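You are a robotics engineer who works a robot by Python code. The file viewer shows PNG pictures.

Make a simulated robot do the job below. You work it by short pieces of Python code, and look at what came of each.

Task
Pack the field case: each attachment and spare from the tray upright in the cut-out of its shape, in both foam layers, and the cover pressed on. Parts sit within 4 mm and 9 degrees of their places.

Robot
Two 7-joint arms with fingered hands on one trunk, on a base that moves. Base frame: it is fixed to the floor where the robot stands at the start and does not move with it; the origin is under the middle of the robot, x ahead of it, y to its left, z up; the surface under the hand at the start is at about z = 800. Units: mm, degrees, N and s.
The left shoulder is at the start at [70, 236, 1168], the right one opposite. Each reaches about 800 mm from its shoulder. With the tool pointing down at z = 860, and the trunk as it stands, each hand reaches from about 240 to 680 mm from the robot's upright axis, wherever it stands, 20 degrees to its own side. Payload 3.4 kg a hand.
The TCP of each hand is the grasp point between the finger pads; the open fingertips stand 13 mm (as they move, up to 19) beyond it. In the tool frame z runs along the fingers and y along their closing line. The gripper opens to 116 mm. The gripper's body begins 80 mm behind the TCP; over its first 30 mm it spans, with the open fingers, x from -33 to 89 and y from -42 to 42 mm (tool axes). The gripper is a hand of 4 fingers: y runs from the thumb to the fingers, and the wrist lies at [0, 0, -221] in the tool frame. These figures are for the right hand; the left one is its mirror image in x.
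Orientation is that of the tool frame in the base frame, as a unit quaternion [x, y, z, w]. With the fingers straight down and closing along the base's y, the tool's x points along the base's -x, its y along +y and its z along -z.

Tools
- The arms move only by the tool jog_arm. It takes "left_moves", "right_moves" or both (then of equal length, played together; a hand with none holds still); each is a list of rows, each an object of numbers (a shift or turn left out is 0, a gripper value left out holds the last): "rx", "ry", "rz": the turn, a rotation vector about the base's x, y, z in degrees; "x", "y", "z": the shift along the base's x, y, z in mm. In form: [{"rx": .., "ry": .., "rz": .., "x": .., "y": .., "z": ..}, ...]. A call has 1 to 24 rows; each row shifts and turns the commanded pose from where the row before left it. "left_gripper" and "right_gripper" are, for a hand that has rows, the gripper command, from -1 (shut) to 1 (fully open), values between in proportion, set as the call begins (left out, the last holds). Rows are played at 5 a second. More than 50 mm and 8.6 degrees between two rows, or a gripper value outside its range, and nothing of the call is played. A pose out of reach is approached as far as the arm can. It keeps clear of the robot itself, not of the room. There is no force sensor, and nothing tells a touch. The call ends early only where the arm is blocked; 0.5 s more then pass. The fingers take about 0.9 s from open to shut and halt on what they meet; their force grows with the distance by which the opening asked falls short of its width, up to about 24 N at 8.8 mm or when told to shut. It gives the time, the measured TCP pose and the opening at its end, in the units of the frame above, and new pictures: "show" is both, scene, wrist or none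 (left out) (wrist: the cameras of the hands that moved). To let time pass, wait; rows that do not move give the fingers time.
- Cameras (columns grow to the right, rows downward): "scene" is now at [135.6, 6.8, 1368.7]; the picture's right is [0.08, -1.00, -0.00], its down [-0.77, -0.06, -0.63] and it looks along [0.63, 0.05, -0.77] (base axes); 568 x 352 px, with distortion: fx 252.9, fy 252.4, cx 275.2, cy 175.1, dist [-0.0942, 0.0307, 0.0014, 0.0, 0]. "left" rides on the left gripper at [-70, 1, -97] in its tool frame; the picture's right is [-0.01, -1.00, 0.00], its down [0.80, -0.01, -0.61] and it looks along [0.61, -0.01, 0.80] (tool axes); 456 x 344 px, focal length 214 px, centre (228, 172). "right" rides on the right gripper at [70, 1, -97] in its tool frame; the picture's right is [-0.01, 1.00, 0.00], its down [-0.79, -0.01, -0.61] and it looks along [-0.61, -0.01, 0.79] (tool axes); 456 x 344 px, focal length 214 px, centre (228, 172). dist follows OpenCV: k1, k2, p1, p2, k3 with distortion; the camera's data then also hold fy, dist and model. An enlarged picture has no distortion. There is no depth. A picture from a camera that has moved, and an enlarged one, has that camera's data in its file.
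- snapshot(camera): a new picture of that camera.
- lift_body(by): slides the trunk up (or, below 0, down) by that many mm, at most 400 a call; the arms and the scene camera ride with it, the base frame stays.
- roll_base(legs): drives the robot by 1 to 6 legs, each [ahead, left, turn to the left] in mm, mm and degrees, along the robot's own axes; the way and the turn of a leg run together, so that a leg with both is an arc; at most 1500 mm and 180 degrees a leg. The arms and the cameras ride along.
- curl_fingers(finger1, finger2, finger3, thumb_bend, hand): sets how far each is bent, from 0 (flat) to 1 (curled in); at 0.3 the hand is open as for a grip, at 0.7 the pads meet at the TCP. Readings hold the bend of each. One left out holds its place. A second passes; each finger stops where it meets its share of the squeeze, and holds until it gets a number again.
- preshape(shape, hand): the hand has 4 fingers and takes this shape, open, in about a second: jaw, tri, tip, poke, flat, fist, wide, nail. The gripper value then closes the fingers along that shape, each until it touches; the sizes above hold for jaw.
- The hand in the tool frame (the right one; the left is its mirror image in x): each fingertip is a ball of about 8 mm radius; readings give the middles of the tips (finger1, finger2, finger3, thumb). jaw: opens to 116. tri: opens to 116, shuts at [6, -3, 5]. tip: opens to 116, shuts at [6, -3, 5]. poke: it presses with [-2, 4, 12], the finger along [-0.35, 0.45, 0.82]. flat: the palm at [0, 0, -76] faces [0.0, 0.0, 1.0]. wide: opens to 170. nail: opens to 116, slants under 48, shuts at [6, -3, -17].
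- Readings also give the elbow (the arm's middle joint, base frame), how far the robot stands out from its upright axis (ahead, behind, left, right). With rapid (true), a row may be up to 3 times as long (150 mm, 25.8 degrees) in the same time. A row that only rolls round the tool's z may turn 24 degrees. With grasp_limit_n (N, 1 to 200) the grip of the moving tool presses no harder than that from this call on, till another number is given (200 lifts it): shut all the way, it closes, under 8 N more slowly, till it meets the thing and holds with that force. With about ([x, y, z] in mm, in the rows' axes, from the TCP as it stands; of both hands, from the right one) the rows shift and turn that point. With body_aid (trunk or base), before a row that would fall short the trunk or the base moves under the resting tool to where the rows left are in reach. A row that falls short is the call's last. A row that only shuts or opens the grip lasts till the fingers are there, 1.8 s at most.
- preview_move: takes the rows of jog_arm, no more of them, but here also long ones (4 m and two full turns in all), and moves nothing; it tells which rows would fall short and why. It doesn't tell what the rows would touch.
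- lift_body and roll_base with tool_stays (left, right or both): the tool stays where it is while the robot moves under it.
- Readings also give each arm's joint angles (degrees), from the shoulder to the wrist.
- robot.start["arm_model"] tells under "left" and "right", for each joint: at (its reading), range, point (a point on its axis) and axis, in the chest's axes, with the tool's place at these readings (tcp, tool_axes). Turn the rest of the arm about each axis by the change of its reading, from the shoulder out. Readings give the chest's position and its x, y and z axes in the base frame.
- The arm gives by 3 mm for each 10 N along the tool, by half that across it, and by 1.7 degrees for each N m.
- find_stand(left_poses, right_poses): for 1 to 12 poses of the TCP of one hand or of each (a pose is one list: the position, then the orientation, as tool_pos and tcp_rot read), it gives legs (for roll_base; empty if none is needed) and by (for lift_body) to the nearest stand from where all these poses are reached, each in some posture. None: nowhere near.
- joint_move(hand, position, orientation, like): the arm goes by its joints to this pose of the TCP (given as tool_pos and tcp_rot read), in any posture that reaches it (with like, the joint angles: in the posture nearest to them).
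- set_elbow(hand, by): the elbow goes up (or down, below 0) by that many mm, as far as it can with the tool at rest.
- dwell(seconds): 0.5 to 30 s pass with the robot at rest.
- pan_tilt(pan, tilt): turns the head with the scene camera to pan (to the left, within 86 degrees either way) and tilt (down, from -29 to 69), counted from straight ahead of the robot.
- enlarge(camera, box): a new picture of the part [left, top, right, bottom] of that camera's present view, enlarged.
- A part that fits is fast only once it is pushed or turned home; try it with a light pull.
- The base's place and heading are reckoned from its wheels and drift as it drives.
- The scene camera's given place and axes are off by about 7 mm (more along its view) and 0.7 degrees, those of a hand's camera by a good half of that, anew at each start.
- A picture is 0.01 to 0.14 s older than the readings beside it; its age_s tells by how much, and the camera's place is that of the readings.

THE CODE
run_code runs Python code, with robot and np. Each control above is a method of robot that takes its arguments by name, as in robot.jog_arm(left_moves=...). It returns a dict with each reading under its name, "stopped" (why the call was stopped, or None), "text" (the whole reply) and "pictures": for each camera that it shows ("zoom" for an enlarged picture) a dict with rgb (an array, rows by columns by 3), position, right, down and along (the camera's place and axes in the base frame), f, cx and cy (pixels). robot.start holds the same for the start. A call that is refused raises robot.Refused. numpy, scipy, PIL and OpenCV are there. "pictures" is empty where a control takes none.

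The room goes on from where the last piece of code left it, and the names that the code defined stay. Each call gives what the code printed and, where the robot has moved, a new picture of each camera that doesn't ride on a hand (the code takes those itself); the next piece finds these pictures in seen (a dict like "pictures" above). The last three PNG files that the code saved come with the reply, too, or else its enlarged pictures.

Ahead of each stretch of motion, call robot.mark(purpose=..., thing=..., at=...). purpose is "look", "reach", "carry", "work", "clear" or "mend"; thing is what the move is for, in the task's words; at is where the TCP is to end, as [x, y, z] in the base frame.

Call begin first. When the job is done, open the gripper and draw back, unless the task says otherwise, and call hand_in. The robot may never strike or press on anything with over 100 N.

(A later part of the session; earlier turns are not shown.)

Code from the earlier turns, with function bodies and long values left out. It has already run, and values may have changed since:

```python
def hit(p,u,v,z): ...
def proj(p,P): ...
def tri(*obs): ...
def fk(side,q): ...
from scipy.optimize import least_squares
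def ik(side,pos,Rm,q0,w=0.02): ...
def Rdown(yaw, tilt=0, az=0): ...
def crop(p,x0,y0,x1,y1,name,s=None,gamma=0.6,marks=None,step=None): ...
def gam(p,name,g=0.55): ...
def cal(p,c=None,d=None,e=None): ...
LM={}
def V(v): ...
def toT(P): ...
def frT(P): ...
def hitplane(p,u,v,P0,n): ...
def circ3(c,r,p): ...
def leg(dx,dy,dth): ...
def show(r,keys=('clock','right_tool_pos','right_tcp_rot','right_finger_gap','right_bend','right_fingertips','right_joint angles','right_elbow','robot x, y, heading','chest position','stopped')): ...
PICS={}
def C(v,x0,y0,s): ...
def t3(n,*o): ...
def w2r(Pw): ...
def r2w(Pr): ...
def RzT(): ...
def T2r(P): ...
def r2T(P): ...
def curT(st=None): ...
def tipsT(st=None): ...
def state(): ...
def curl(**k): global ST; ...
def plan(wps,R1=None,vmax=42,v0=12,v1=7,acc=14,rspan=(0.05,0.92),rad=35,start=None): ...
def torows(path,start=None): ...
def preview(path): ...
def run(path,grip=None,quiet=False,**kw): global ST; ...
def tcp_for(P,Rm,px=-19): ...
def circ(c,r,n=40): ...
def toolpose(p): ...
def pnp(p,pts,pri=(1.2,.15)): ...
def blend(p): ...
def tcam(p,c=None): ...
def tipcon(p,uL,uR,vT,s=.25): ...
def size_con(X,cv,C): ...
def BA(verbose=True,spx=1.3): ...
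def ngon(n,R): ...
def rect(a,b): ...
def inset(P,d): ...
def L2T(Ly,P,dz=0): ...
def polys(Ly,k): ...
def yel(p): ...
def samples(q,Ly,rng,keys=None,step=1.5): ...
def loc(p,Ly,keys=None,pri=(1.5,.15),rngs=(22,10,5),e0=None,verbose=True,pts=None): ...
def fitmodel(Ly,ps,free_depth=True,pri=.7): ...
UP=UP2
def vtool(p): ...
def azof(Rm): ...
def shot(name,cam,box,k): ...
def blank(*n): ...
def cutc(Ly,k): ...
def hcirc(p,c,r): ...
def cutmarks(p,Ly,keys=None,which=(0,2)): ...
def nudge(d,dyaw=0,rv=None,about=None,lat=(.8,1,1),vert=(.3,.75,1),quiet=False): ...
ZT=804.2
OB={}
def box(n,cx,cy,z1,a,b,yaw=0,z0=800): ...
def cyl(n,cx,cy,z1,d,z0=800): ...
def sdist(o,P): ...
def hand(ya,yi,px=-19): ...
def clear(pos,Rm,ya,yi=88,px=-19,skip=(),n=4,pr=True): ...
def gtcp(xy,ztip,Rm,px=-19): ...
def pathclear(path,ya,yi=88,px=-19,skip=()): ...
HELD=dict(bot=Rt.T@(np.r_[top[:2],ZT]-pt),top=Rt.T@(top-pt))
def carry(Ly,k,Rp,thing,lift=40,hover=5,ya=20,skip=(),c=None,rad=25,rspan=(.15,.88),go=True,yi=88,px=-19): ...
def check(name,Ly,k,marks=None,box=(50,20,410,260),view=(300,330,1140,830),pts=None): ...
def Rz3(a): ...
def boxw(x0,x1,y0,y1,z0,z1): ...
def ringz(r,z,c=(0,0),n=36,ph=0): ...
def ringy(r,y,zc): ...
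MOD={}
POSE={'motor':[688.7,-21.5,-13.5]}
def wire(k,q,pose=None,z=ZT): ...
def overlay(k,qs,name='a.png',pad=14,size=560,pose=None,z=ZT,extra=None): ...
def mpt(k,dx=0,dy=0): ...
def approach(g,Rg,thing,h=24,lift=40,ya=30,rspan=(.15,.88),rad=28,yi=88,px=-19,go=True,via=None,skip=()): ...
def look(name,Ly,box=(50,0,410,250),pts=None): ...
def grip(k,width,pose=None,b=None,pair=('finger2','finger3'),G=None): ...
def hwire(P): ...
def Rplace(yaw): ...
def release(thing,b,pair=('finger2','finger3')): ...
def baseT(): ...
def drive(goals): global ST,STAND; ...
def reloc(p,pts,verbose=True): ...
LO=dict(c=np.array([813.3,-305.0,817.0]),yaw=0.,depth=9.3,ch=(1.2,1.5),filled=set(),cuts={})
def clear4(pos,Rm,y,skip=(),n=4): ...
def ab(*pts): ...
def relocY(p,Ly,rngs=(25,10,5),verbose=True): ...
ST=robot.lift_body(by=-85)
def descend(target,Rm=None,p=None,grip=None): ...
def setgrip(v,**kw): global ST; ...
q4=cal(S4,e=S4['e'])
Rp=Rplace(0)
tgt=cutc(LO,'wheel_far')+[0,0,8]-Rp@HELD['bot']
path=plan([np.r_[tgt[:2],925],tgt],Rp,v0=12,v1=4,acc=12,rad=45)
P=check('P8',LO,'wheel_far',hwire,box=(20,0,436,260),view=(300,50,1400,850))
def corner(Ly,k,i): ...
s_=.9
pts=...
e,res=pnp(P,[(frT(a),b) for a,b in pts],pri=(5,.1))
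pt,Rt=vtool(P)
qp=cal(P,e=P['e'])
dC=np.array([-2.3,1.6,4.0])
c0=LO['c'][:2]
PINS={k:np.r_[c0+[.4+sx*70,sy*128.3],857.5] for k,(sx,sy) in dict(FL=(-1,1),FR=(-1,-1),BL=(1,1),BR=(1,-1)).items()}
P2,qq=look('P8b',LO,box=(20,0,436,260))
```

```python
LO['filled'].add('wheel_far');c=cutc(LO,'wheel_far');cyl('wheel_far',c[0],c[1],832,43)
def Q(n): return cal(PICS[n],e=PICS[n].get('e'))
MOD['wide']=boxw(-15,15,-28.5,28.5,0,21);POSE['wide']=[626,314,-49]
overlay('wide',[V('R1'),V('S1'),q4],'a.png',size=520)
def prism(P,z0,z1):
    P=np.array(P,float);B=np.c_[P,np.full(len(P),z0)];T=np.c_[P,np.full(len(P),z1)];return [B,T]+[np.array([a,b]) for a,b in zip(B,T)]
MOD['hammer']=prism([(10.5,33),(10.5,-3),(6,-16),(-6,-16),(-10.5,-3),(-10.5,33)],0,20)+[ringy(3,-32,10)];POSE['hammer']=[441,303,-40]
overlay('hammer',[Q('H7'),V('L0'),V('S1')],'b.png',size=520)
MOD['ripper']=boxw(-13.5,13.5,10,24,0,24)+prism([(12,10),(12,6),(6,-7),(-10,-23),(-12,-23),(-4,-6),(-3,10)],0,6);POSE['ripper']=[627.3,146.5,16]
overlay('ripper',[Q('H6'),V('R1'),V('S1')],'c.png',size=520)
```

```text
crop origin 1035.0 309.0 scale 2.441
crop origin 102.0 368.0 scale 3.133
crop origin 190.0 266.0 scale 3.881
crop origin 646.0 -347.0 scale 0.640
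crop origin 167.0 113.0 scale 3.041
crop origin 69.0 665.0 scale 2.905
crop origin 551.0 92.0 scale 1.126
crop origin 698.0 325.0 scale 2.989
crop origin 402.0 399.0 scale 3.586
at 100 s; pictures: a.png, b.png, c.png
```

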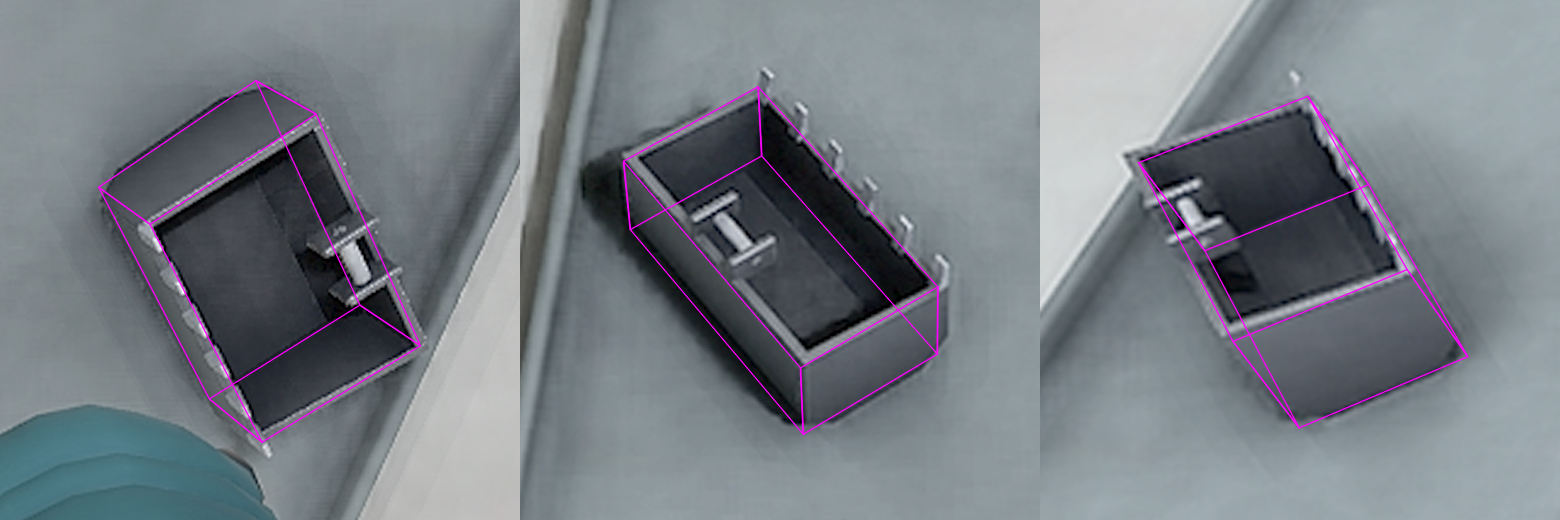

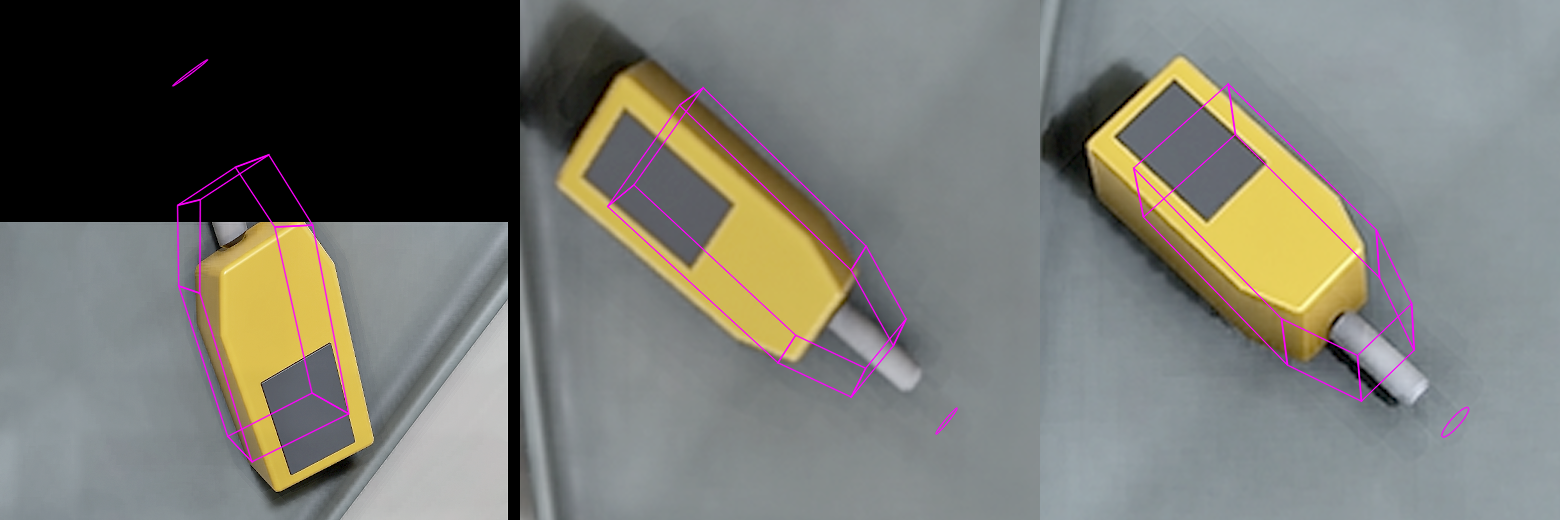

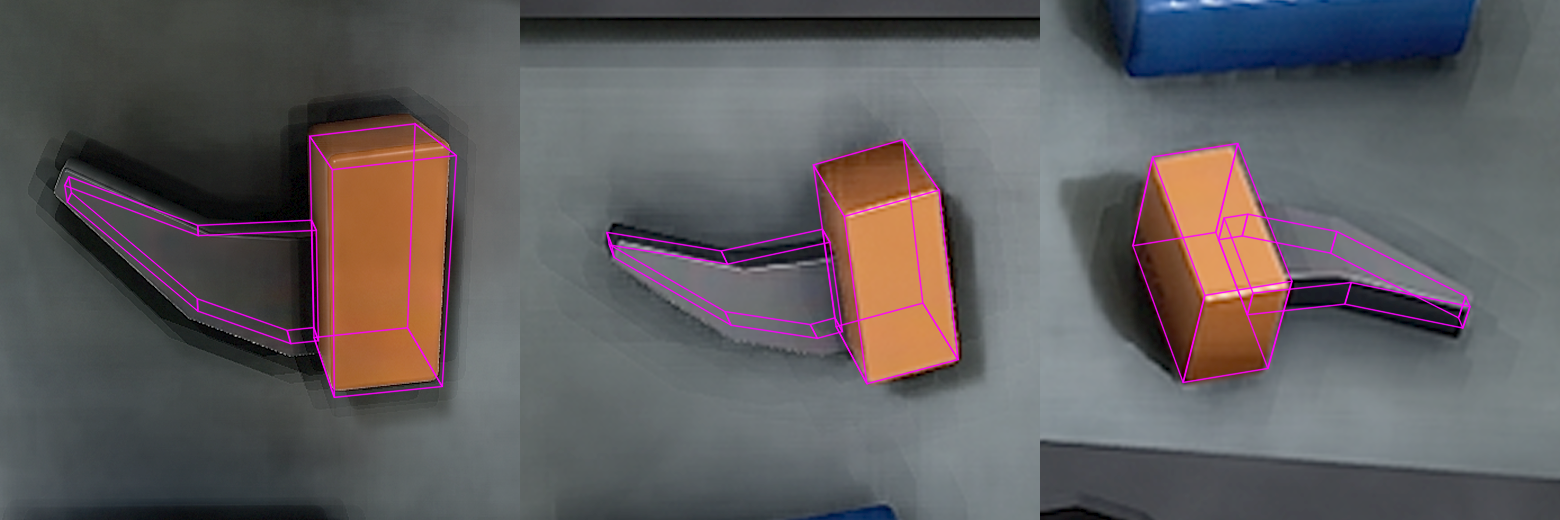

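```python
MOD['wide']=boxw(-15.5,15.5,-28.5,28.5,0,21.8);POSE['wide']=[625.8,314.2,-49];box('wide',625.8,314.2,830,31,57,-49)
def Rfor(k,azp,tilt=0,taz=0,yaw_place=0):
    """hand at the pick such that at the place it has azimuth azp and the given lean"""
    return Rz3(POSE[k][2]-yaw_place)@Rdown(azp,tilt,taz)
Rg=Rfor('wide',-90,4,0);g=np.r_[POSE['wide'][:2],819.8]-Rg@[0,0,5];clear4(g,Rg,28.5)
p0,_=curT();hov=g+[0,0,30]
path=plan([p0+[0,0,95],[760,-20,932],np.r_[hov[:2],915],hov],Rg,v0=8,v1=4,acc=13,vmax=47,rad=45,rspan=(.15,.85));pathclear(path,31,31);preview(path)
robot.mark(purpose='reach',thing='wide bucket on the tray',at=T2r(g).tolist());run(path)
H,q=look('H9',UP);crop(H,100,100,1340,950,'a.png',s=1.1,marks=wire('wide',q));
```

```text
[(-1.8, 'rimL', 'act+'), (4.6, 'wide', 'act-'), (5.3, 'tray', 'act+'), (22.6, 'wheelA', 'idle-')]
path clearance [4.0, 13.4, 29.2, 46.9, 62.2, 60.1, 36.4, 35.3, 34.6, 32.9, 32.7, 32.9, 30.7, 30.8, 38.9, 63.4, 44.9, 25.4, 16.7] (15.1, 'wide', 'idle+')
19 rows; every row is in reach
right fingertips at the last pose, as now bent (base frame): [[620.0, 258.0, 845.0], [651.0, 280.0, 845.0], [686.0, 229.0, 851.0], [654.0, 208.0, 851.0]]
t 104.6 tcp [627.5 313.8 852.3] az -139.2 zaxis [ 2.7 -3.2] gap 43.7 bend [0.56, 0.55, 0.55, 0.55] stopped None
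 tips tool [[18.8, 29.2, 4.8], [-18.9, 29.3, 4.7], [-19.4, -29.0, 4.0], [19.1, -30.8, 4.3]] q [75.5, 56.7, -64.3, 48.6, -108.1, 97.2, 128.5]
 err [ 1.9 -0.6 -2.5] [-0.2 -0.  -0.1]
too few 0
vision tcp [627.9 313.  851.9] az -139.2 tilt [ 2.7 -3.3]
at 105 s; pictures: scene, a.png
```

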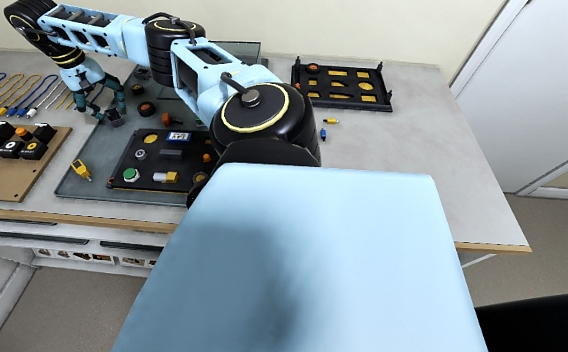

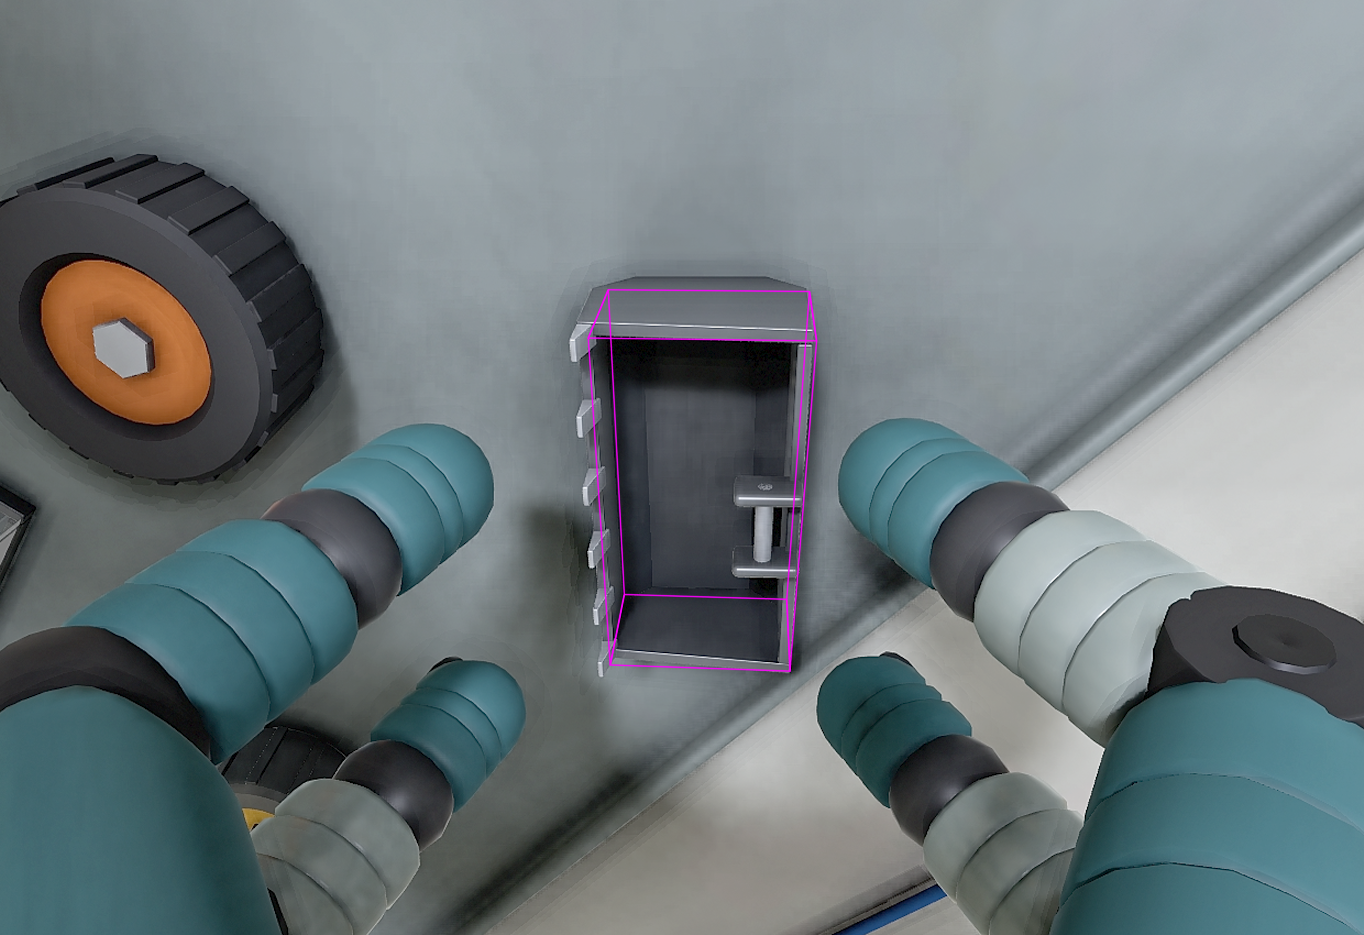

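```python
def D(u,v,x0=100,y0=100,s=1.1): return (x0+u/s,y0+v/s)
def fitpose(k,q,pts,z=ZT):
    M=np.array([a for a,_ in pts],float);uv=np.array([b for _,b in pts],float)
    f=lambda x:(proj(q,frT(M@Rz3(x[2]).T+[x[0],x[1],z]))-uv).ravel()
    s=least_squares(f,POSE[k]);print(k,np.array(POSE[k]),'->',s.x,'res',np.round(s.fun,0));POSE[k]=list(s.x)
fitpose('wide',q,[((15.5,-28.5,21.8),D(581,322)),((-15.5,-28.5,21.8),D(814,329)),((-15.5,28.5,21.8),D(791,669)),((15.5,28.5,21.8),D(606,654))])
print('rim foot, crest, outer',toT(hit(q,*D(1364,195),ZT)),toT(hit(q,*D(1364,222),809)),toT(hit(q,*D(1364,245),806)))
Rg=Rfor('wide',-90,4,0);g=np.r_[POSE['wide'][:2],820.0]-Rg@[0,0,5]
box('rimL',655,356,810,560,7);box('wide',*POSE['wide'][:2],826,31,57,POSE['wide'][2]);clear4(g,Rg,28)
descend(g,Rg,H,grip=-0.3)
setgrip(-1,grasp_limit_n=15)
G,qg=look('G9',None,box=(80,20,380,260));crop(G,200,0,1000,900,'a.png',s=1.1,marks=wire('wide',qg));
```

```text
wide [625.8 314.2 -49. ] -> [624.8 312.7 -49. ] res [ 3.  3. -0. -1. -3. -6.  0.  2.]
rim foot, crest, outer [534.1 355.3 804.2] [536.9 355.9 809. ] [537.7 360.6 806. ]
[(1.9, 'rimL', 'act+'), (4.1, 'wide', 'act-'), (5.5, 'tray', 'act+'), (22.5, 'wheelA', 'idle-')]
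shift [ -3.3   0.  -26.9] turn [0.  0.  0.1]
t 105.8 tcp [623.  313.9 824.4] az -139.2 zaxis [ 2.7 -3.2] gap 41.1 bend [0.56, 0.56, 0.56, 0.56] stopped None
 tips tool [[17.9, 27.2, 4.6], [-18.5, 28.0, 5.5], [-18.4, -27.9, 4.2], [19.3, -27.7, 4.4]] q [72.4, 56.1, -64.5, 48.5, -107.5, 94.1, 129.1]
 err [-1.3  0.1 -1. ] [ 0.   0.  -0.1]
t 107.0 tcp [623.2 313.8 824. ] az -139.2 zaxis [ 2.7 -3.2] gap 29.0 bend [0.61, 0.61, 0.61, 0.6] stopped None
 tips tool [[19.1, 21.2, 3.6], [-19.4, 21.3, 5.4], [-18.8, -21.2, 4.7], [18.9, -20.9, 4.0]] q [72.4, 56.2, -64.5, 48.5, -107.5, 94.0, 129.2]
vision tcp [624.1 314.  825.3] az -139.1 tilt [ 2.7 -3.2]
at 107 s; pictures: scene, a.png
```

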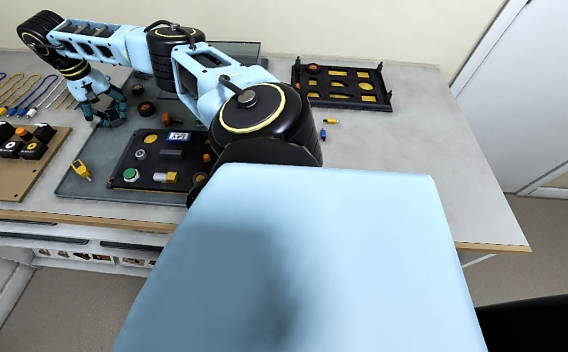

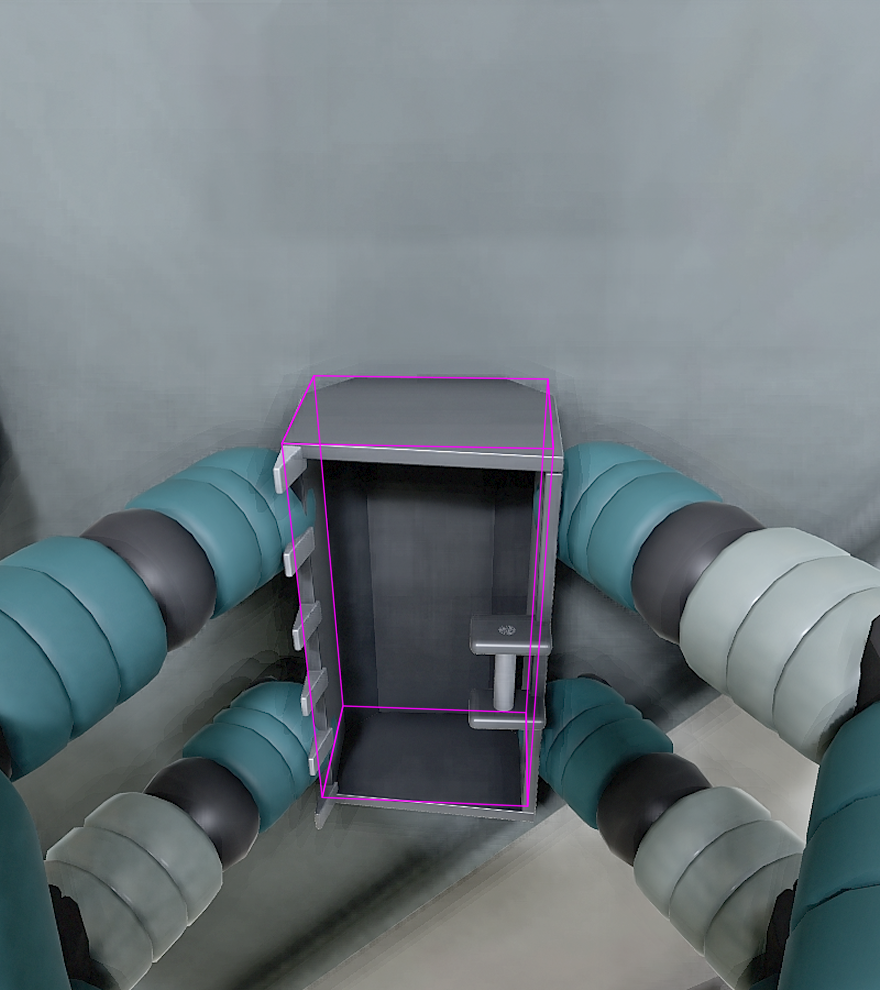

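```python
def hold(k,G,pose=None):
    pt,Rt=vtool(G) if G is not None else curT();x,y,yaw=pose or POSE[k]
    HELD.clear();HELD.update(k=k,bot=Rt.T@(np.array([x,y,ZT])-pt),R=Rt.T@Rz3(yaw));print('held',HELD['bot'])
hold('wide',G);del OB['wide']
def carryL(k,Rp,thing,via,ya,yi=None,hover=7,c=None,px=-19,z0=90,z1=918,rspan=(.12,.85),go=True,rad=45):
    c=cutc(LO,k) if c is None else c
    tgt=c+[0,0,hover]-Rp@HELD['bot'];p0,_=curT()
    path=plan([p0+[0,0,z0]]+via+[np.r_[tgt[:2],z1],tgt],Rp,v0=7,v1=4,acc=13,vmax=47,rad=rad,rspan=rspan);pathclear(path,ya,yi or ya,px)
    pts=np.array([p+Rm@HELD['bot'] for p,Rm in path]);print('part clearance',[round(min(sdist(o,pts[i:i+1])[0] for n,o in OB.items())) for i in range(len(pts))])
    preview(path)
    if go: robot.mark(purpose='carry',thing=thing,at=T2r(tgt-[0,0,12]).tolist());run(path)
def checkL(name,k,Ly=None,box=(20,0,436,260),s=.9,view=None):
    Ly=Ly or LO
    P=shot(name,'right',list(box),4);P['e']=np.zeros(6);loc(P,Ly,pri=(1.5,.1));pt,Rt=vtool(P)
    print('vision tcp',pt,'az %.1f'%azof(Rt),'tilt',np.degrees(Rt[:2,2]),'| bottom - cut',pt+Rt@HELD['bot']-cutc(Ly,k),'yaw %.1f'%azof(Rt@HELD['R']))
    crop(P,*(view or (280,100,1400,900)),'a.png',s=1.25,marks=cutmarks(P,Ly,which=(0,))+hwire(P));return P
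carryL('wide',Rplace(0),'wide bucket to its cut-out in the lower layer',[[700,130,936],[800,-100,936]],21)
P=checkL('P9','wide')
```

```text
held [ 0.2  0.1 21.1]
path clearance [6.3, 17.2, 42.1, 66.7, 59.6, 40.6, 37.5, 40.0, 40.5, 39.1, 39.1, 39.1, 38.8, 48.1, 69.9, 59.4, 64.7, 52.1, 46.0, 24.5, 14.2] (12.2, 'case', 'act+')
part clearance [6, 25, 57, 78, 70, 54, 43, 35, 34, 34, 34, 34, 48, 83, 70, 72, 72, 56, 28, 11, 7]
21 rows; every row is in reach
right fingertips at the last pose, as now bent (base frame): [[800.0, -414.0, 846.0], [805.0, -377.0, 845.0], [846.0, -381.0, 849.0], [842.0, -419.0, 849.0]]
t 112.1 tcp [ 867.7 -303.1  850.1] az -90.2 zaxis [ 4.1 -0. ] gap 29.1 bend [0.61, 0.61, 0.61, 0.6] stopped None
 tips tool [[19.1, 21.2, 3.6], [-18.5, 21.7, 4.0], [-18.8, -21.2, 4.7], [18.9, -20.9, 4.0]] q [89.1, 131.0, -94.1, 45.1, -86.5, 82.9, 4.3]
 err [-0.3  0.8  1. ] [ 0.1  0.1 -0.1]
loc n 105 med|r| 0.33 e [ 1.32  0.46 -0.4   0.01  0.05 -0.06] {'wheel_mid': 20, 'medium': 8, 'ripper': 14, 'wide': 2, 'hammer': 30, 'compactor': 31}
vision tcp [ 867.  -303.7  850.4] az -90.0 tilt [ 4.1 -0.1] | bottom - cut [-1.1  0.2  8.3] yaw 0.1
at 112 s; pictures: scene, a.png
```

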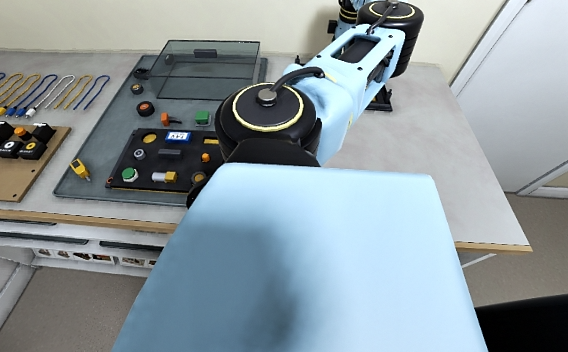

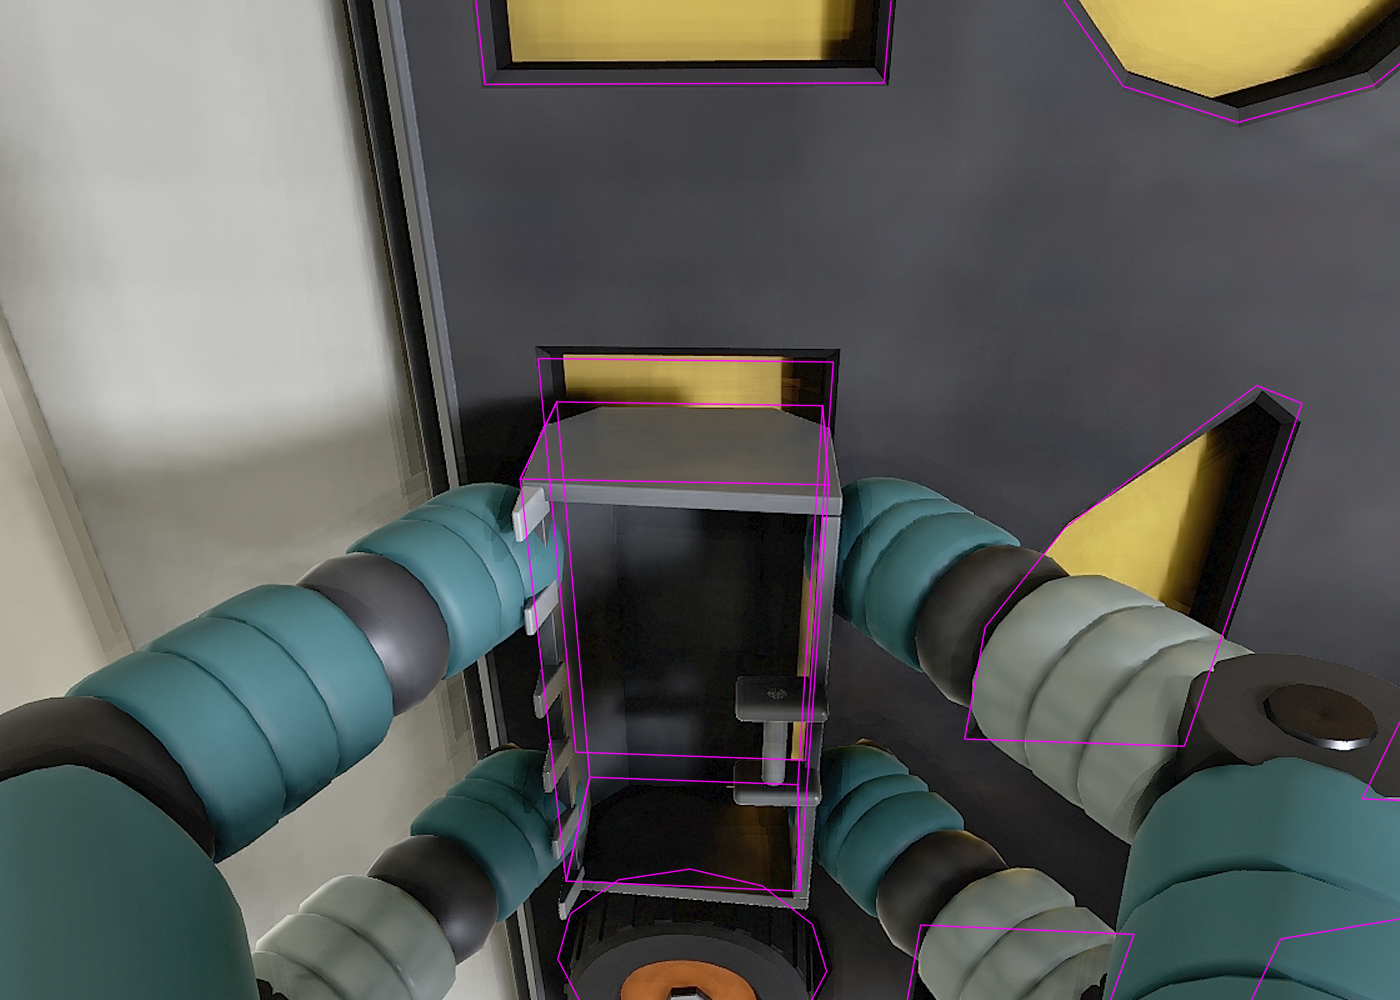

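```python
nudge([1.1,-1.2,-15.1],quiet=True)
def releaseJ(thing,v):
    robot.mark(purpose='clear',thing=thing,at=ST['right_tool_pos']);setgrip(v)
    P2=shot('rel','right',[110,40,350,260],3);crop(P2,0,0,720,660,'b.png',s=1.1)
releaseJ('wide bucket',-0.29)
MOD['compactor']=boxw(-18.5,18.5,-18.5,18.5,0,5)+boxw(-15.5,15.5,-15.5,15.5,12,23);POSE['compactor']=[633.5,64.3,5]
overlay('compactor',[Q('H5'),V('R1'),q4],'a.png',size=520)
MOD['red']=prism([(-13,21),(13,11.5),(13,-11.5),(-13,-21)],0,7)+boxw(-10.5,10.5,6,10,7,24)+boxw(-10.5,10.5,-10,-6,7,24);POSE['red']=[619,-37.5,-15]
overlay('red',[Q('H4'),Q('H2'),V('S1')],'c.png',size=520)
```

```text
t 114.4 tcp [ 870.  -304.3  837.3] az -90.2 zaxis [ 4.1 -0. ] gap 40.1 bend [0.56, 0.56, 0.56, 0.56] stopped None
 tips tool [[19.2, 27.8, 3.5], [-19.2, 29.7, 6.0], [-18.9, -28.7, 3.1], [18.8, -28.6, 5.0]] q [91.1, 130.0, -96.5, 43.2, -86.6, 81.5, 3.4]
crop origin 683.0 169.0 scale 1.313
crop origin 533.0 359.0 scale 3.586
crop origin 557.0 291.0 scale 4.860
crop origin 261.0 64.0 scale 1.193
crop origin 216.0 126.0 scale 1.297
crop origin 739.0 442.0 scale 3.939
at 114 s; pictures: scene, b.png, a.png, c.png
```

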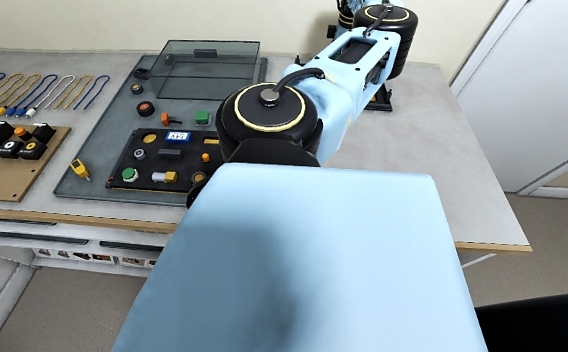

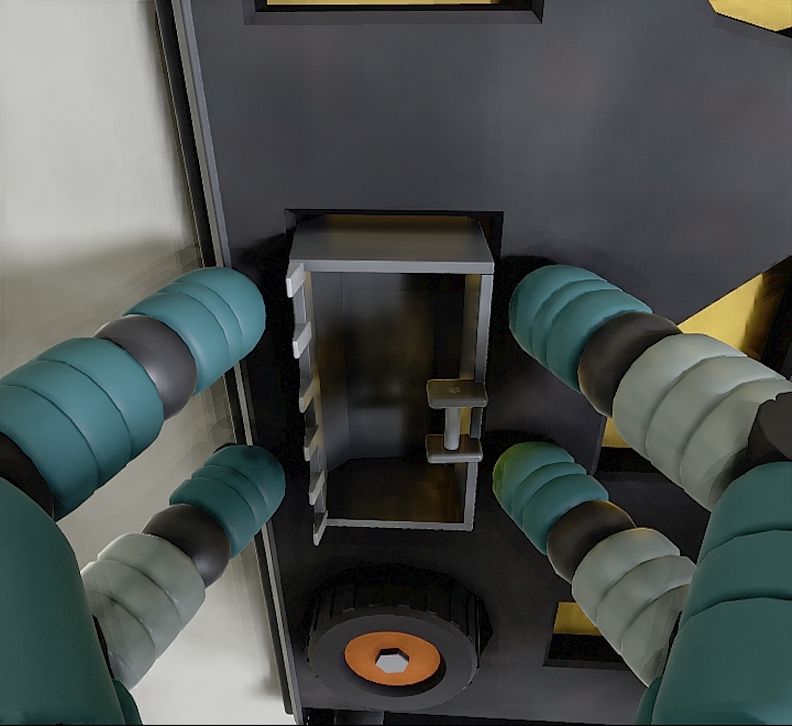

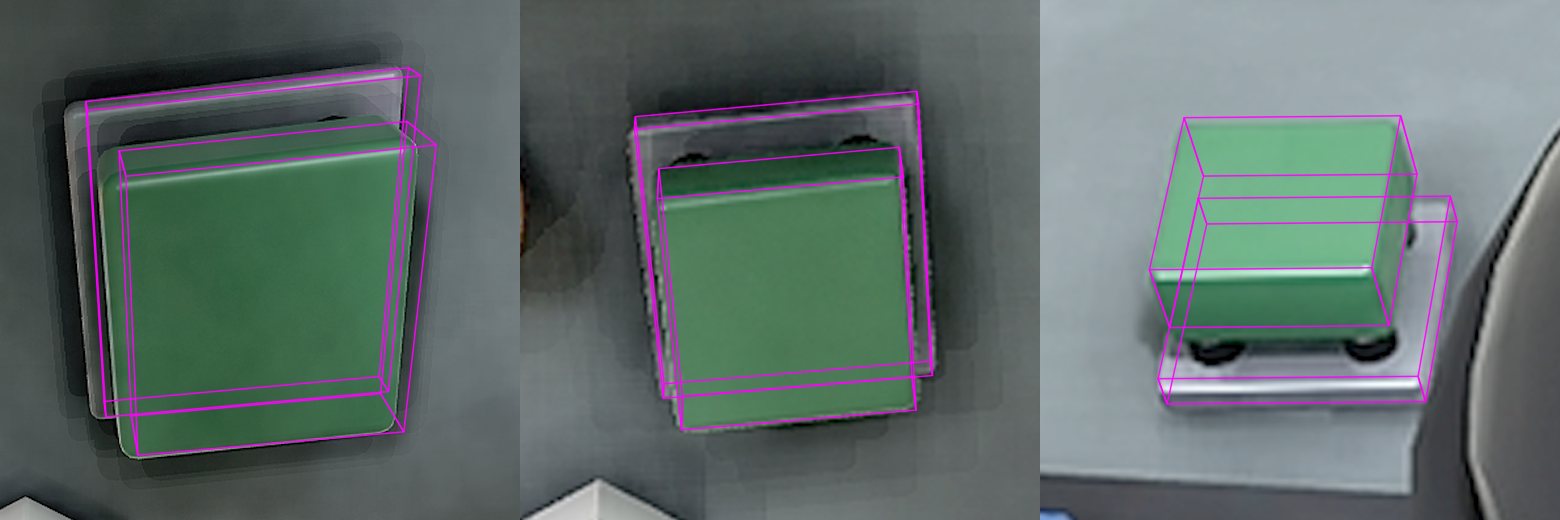

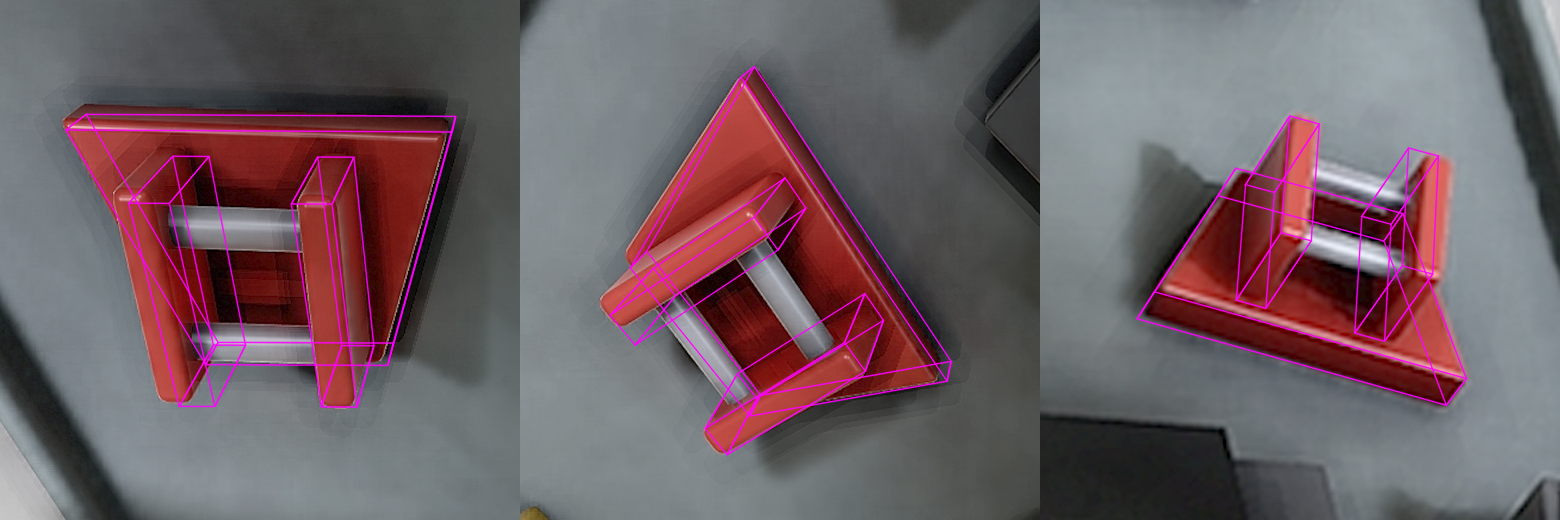

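```python
LO['filled'].add('wide');c=cutc(LO,'wide');box('wide',c[0],c[1]-.4,840,31,57,0)
MOD['compactor']=boxw(-18.7,18.7,-18.7,18.7,0,4.5)+boxw(-15.7,15.7,-15.7,15.7,9.5,22.5);POSE['compactor']=[633.7,63.5,5]
Rp=Rdown(-90,6.5,-12);c=cutc(LO,'compactor')
for yi,ya in ((8,21),(28,28)): clear(gtcp(c[:2]+[0,-1.5],832.3,Rp,19),Rp,ya,yi,19)
Rg=Rfor('compactor',-90,6.5,-12);g=np.r_[mpt('compactor',0,-1.5),820.3]-Rg@[19,0,5];clear(g,Rg,28,28,19);clear(g,Rg,21,8,19,skip=['compactor'])
def approachL(g,Rg,thing,via,ya,yi,px,h=28,z0=75,z1=900,grip=None,rspan=(.15,.85),go=True,rad=45):
    p0,_=curT();hov=g+[0,0,h]
    path=plan([p0+[0,0,z0]]+via+[np.r_[hov[:2],z1],hov],Rg,v0=8,v1=4,acc=13,vmax=47,rad=rad,rspan=rspan);pathclear(path,ya,yi,px);preview(path)
    if go: robot.mark(purpose='reach',thing=thing,at=T2r(g).tolist());run(path,grip=grip)
approachL(g,Rg,'compactor on the tray',[[645,-130,900]],28,28,19,z1=885)
H,q=look('H10',UP);crop(H,100,0,1340,850,'a.png',s=1.1,marks=wire('compactor',q));
```

```text
[(1.4, 'case', 'act+'), (5.6, 'wide', 'idle+'), (32.9, 'postBR', 'act-'), (36.4, 'pinBR', 'act-')]
[(0.7, 'case', 'idle+'), (10.7, 'wide', 'idle-'), (34.6, 'postBR', 'act-'), (38.1, 'pinBR', 'act-')]
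[(3.8, 'tray', 'idle+'), (4.1, 'compactor', 'act-'), (4.1, 'compplate', 'act+'), (5.3, 'upper', 'idle+')]
[(-0.0, 'compplate', 'act+'), (4.5, 'tray', 'act+'), (12.6, 'upper', 'act+'), (17.4, 'strips', 'act+')]
path clearance [3.2, 6.0, 29.2, 52.5, 59.5, 43.6, 38.5, 36.0, 48.5, 43.8, 43.8, 43.0, 44.5, 37.5, 24.4, 15.8] (14.2, 'compactor', 'act+')
16 rows; right hand would fall short: row 8, 9, 10, 11, 12, 13, 14 (row 8: joint 1, 2 at its end (1 is at the shoulder); short by 27.0 mm and 0.0 degrees; another posture of the arm reaches the last pose; with body_aid the robot looks for a place from which the rows are in reach)
right fingertips at the last pose, as now bent (base frame): [[603.0, -8.0, 845.0], [603.0, 30.0, 843.0], [660.0, 29.0, 850.0], [659.0, -9.0, 850.0]]
t 118.1 tcp [ 704.9 -179.2  901.2] az -87.6 zaxis [ 5.1 -0.4] gap 41.0 bend [0.56, 0.56, 0.56, 0.56] stopped None
 tips tool [[19.2, 27.8, 3.5], [-19.2, 29.7, 6.0], [-18.9, -28.7, 3.1], [19.2, -29.5, 5.2]] q [-66.1, 146.7, -98.7, 112.6, 77.4, 75.0, -59.0]
 err [  73.2 -260.2   48.4] [ 0.6  1.4 -2.6]
too few 0
vision tcp [ 705.3 -178.6  901. ] az -87.6 tilt [ 5.1 -0.5]
at 118 s; pictures: scene, a.png
```

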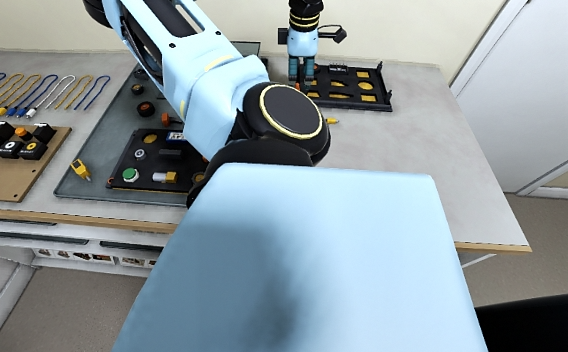

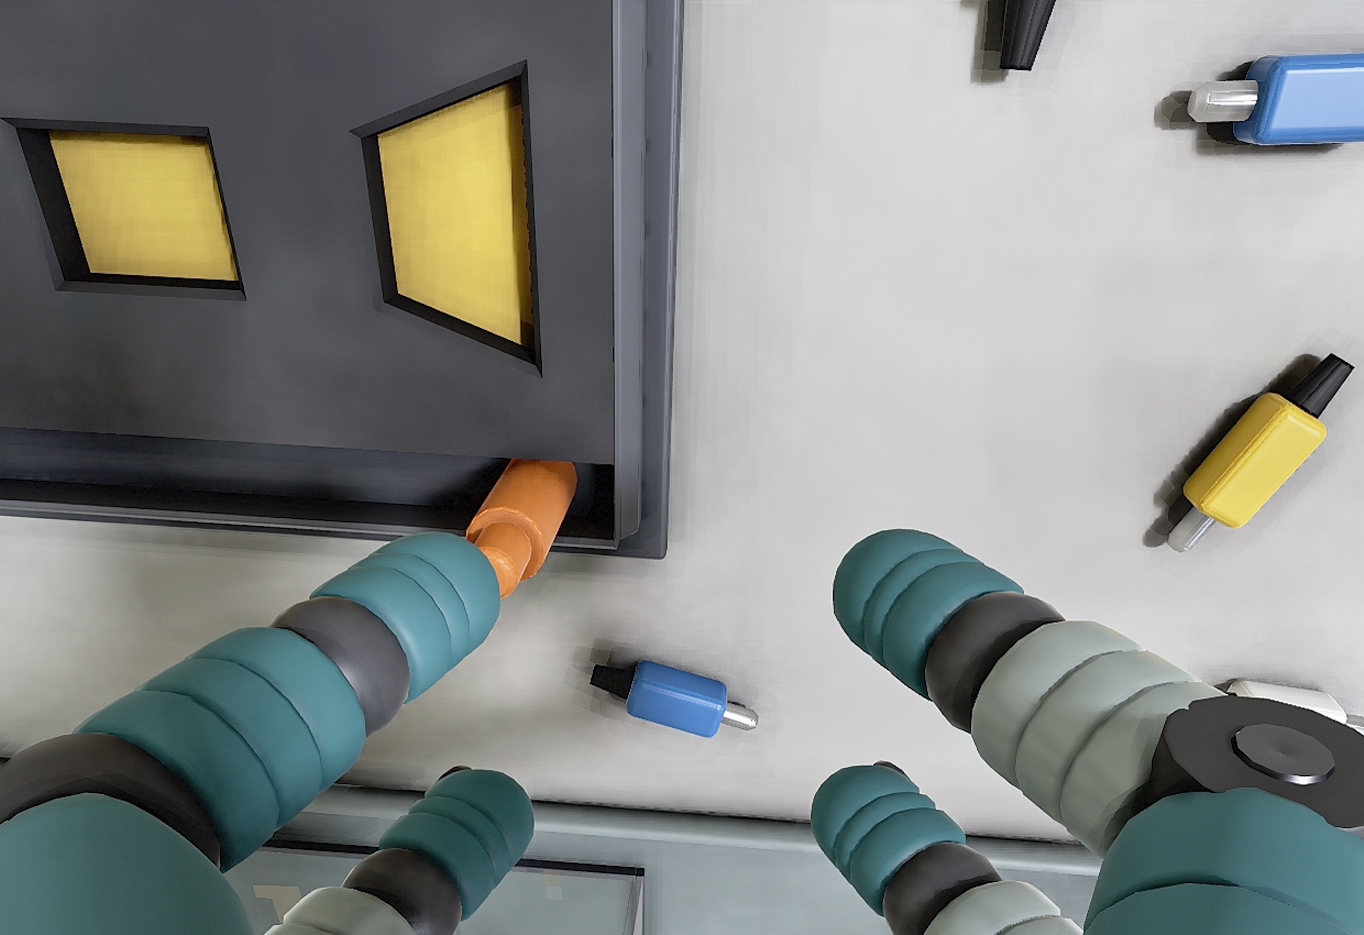

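```python
print(ST['right_elbow'],r2T(ST['right_elbow']),ST['chest position'],ST['stopped'])
def chest():
    return r2T(ST['chest position']),RzT().T@np.array(ST['chest axes']).T
def fkT(q):
    cp,cR=chest();p,Rm,pts=fk('right',q);return cp+cR@p,cR@Rm,[cp+cR@x for x in pts]
def ikT(p,Rm,q0,w=.05):
    cp,cR=chest();return ik('right',cR.T@(np.array(p)-cp),cR.T@Rm,np.array(q0,float),w)
q0=np.array(ST['right_joint angles']);print(fkT(q0)[0],curT()[0])
for tgt in ([640,60,960],[660,-60,960]):
    q1,e=ikT(tgt,Rg,[85,100,-90,105,-90,90,20]);print(tgt,q1,e)
    for t in np.linspace(0,1,11):
        p,Rm,pts=fkT(q0+(q1-q0)*t);print('  %.1f'%t,p,np.round(Rm[:,2],2),'elbow',pts[3],clear(p,Rm,28,28,pr=False)[0])
S5=shot('S5','scene',[55,35,400,205],3);gam(S5,'a.png')
```

```text
[489.8, 1.1, 1179.4] [ 492.    54.8 1179.4] [55.7, -215.0, 1087.7] None
[ 705.6 -181.1  902.6] [ 704.9 -179.2  901.2]
[640, 60, 960] [ 91.1 113.9 -74.  112.2 -90.6 106.6  82.3] 0.05032312731594417
  0.0 [ 705.6 -181.1  902.6] [ 0.1 -0.  -1. ] elbow [ 494.9   50.8 1178.1] (34.4, 'pinFL', 'act-')
  0.1 [ 634.3 -157.9  875.3] [-0.2  0.2 -1. ] elbow [ 507.    11.9 1219.4] (56.2, 'pinFL', 'idle-')
  0.2 [ 567.1 -131.2  870.1] [-0.5  0.3 -0.8] elbow [ 518.5  -34.8 1246.3] (44.5, 'narrow', 'act-')
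  0.3 [ 511.8 -113.3  880.5] [-0.8  0.3 -0.6] elbow [ 529.3  -84.4 1258. ] (34.2, 'narrow', 'act-')
  0.4 [ 474.7 -108.4  894. ] [-0.9  0.1 -0.4] elbow [ 539.4 -132.2 1254.9] (39.9, 'narrow', 'act-')
  0.5 [ 459.2 -110.9  899.2] [-0.9 -0.1 -0.3] elbow [ 548.6 -173.9 1239.2] (43.8, 'narrow', 'act-')
  0.6 [ 466.  -108.4  892.5] [-0.9 -0.3 -0.4] elbow [ 557.1 -206.5 1213.8] (37.4, 'narrow', 'act-')
  0.7 [492.9 -89.  880.5] [-0.7 -0.4 -0.6] elbow [ 564.8 -227.9 1182.7] (27.6, 'narrow', 'act-')
  0.8 [535.1 -48.  878. ] [-0.5 -0.4 -0.8] elbow [ 571.6 -237.8 1149.8] (25.0, 'narrow', 'idle-')
  0.9 [586.5   7.7 901.3] [-0.2 -0.2 -0.9] elbow [ 577.6 -237.  1119.1] (54.6, 'compactor', 'act-')
  1.0 [640.   60.  959.9] [ 0.1 -0.  -1. ] elbow [ 582.7 -227.5 1093.6] (83.2, 'cover', 'idle-')
[660, -60, 960] [ 89.3 138.5 -72.2 120.2 -87.3 103.6  66.5] 0.04697048543260934
  0.0 [ 705.6 -181.1  902.6] [ 0.1 -0.  -1. ] elbow [ 494.9   50.8 1178.1] (34.4, 'pinFL', 'act-')
  0.1 [ 636.9 -148.5  881.5] [-0.2  0.2 -1. ] elbow [ 498.2   18.3 1223.8] (57.0, 'pinFL', 'idle-')
  0.2 [ 573.3 -118.4  883.7] [-0.5  0.3 -0.8] elbow [ 501.4  -24.5 1258.9] (47.2, 'narrow', 'act-')
  0.3 [ 521.7 -101.7  900.6] [-0.7  0.3 -0.7] elbow [ 504.5  -74.3 1281.2] (46.9, 'narrow', 'act-')
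  0.4 [ 487.2 -101.2  919.6] [-0.8  0.1 -0.5] elbow [ 507.5 -127.5 1289.5] (67.7, 'narrow', 'act-')
  0.5 [ 473.4 -111.2  930.3] [-0.9 -0.  -0.5] elbow [ 510.4 -180.3 1283.7] (77.0, 'narrow', 'act-')
  0.6 [ 481.  -120.9  929.2] [-0.8 -0.2 -0.5] elbow [ 513.2 -229.1 1264.5] (78.8, 'narrow', 'act-')
  0.7 [ 508.3 -120.3  921.1] [-0.7 -0.3 -0.7] elbow [ 516.  -270.5 1233.6] (71.6, 'narrow', 'act-')
  0.8 [ 551.3 -105.5  916.8] [-0.5 -0.3 -0.8] elbow [ 518.6 -302.  1193.5] (61.8, 'narrow', 'act-')
  0.9 [604.2 -81.3 927.8] [-0.2 -0.2 -1. ] elbow [ 521.  -321.7 1147.3] (78.7, 'red', 'act-')
  1.0 [660. -60. 960.] [ 0.1 -0.  -1. ] elbow [ 523.4 -328.5 1098.2] (74.7, 'cover', 'act-')
at 118 s; pictures: a.png
```

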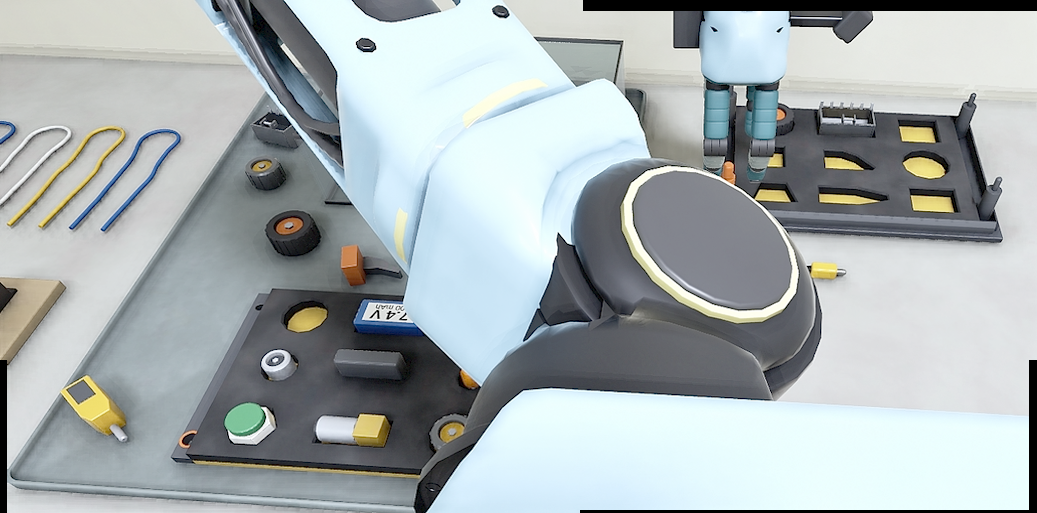

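```python
def preview(path):
    rows=torows(path)
    if len(rows)>24: rows=torows(path[1::2]+[path[-1]])
    t=robot.preview_move(right_moves=rows)['text'];print(len(path),'rows;',t.split('\n')[0][:500])
    assert t.startswith('every row is in reach'),'preview failed'
robot.mark(purpose='mend',thing='arm posture, on the way to the compactor',at=T2r(g+[0,0,130]).tolist())
ST=robot.lift_body(by=60)
bp,bh=baseT();drive([(bp[0],bp[1]-85,90)]);state()
q0=np.array(ST['right_joint angles'])
Rg=Rfor('compactor',-90,4.5,-10);g=np.r_[mpt('compactor',0,-1.5),820.3]-Rg@[19,0,5];tg=np.r_[g[:2]+[-10,-10],965]
q1,e=ikT(tg,Rg,[85,100,-90,105,-90,90,60]);print(q1,e)
for t in np.linspace(0,1,11):
    p,Rm,pts=fkT(q0+(q1-q0)*t);print('  %.1f'%t,p,np.round(Rm[:,2],2),'elbow',pts[3],clear(p,Rm,28,28,pr=False)[0])
```

```text
legs [[-85.   -0.1   0.1]]
None [43.2, -299.3, 83.6] (array([  82.4, -294.4]), np.float64(90.11890865498032)) 121.1
t 121.1 tcp [ 704.7 -260.3  962.6] az -87.6 zaxis [ 4.9 -0.4] gap 41.0 bend [0.56, 0.56, 0.56, 0.56] stopped None
 tips tool [[19.2, 27.8, 3.5], [-19.2, 29.7, 6.0], [-18.9, -28.7, 3.1], [19.2, -29.5, 5.2]] q [-66.2, 146.7, -98.8, 112.7, 77.4, 75.3, -59.0]
[ 89.9  97.3 -83.4 100.7 -93.3  97.1  88.2] 0.021355077296161155
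  0.0 [ 704.  -262.9  963.7] [ 0.1 -0.  -1. ] elbow [ 493.7  -30.8 1238.1] (111.2, 'pinFL', 'act-')
  0.1 [ 638.2 -254.2  934.9] [-0.2  0.1 -1. ] elbow [ 511.6  -73.9 1276.1] (103.8, 'case', 'idle-')
  0.2 [ 575.  -238.3  920.9] [-0.5  0.2 -0.8] elbow [ 528.2 -123.1 1297.1] (120.6, 'case', 'act-')
  0.3 [ 521.9 -224.8  918.1] [-0.7  0.2 -0.6] elbow [ 543.1 -172.3 1300.9] (140.5, 'case', 'act-')
  0.4 [ 484.8 -217.1  917.3] [-0.9  0.1 -0.4] elbow [ 556.3 -215.8 1289.3] (141.6, 'narrow', 'act-')
  0.5 [ 467.4 -210.7  909.9] [-0.9 -0.1 -0.3] elbow [ 567.8 -249.1 1266. ] (122.8, 'narrow', 'act-')
  0.6 [ 470.6 -194.6  893.3] [-0.9 -0.3 -0.4] elbow [ 577.3 -269.1 1235.9] (90.9, 'narrow', 'body')
  0.7 [ 492.5 -157.6  874.5] [-0.7 -0.4 -0.5] elbow [ 584.8 -275.2 1204.6] (45.1, 'narrow', 'act-')
  0.8 [529.  -94.7 868.9] [-0.5 -0.4 -0.8] elbow [ 590.4 -268.5 1177.3] (9.6, 'narrow', 'act-')
  0.9 [574.3 -12.4 894.6] [-0.2 -0.3 -0.9] elbow [ 593.9 -252.  1158.6] (49.7, 'red', 'idle-')
  1.0 [621.9  71.  965. ] [ 0.1 -0.  -1. ] elbow [ 595.4 -230.2 1151.3] (97.0, 'cover', 'idle-')
at 121 s; pictures: scene
```

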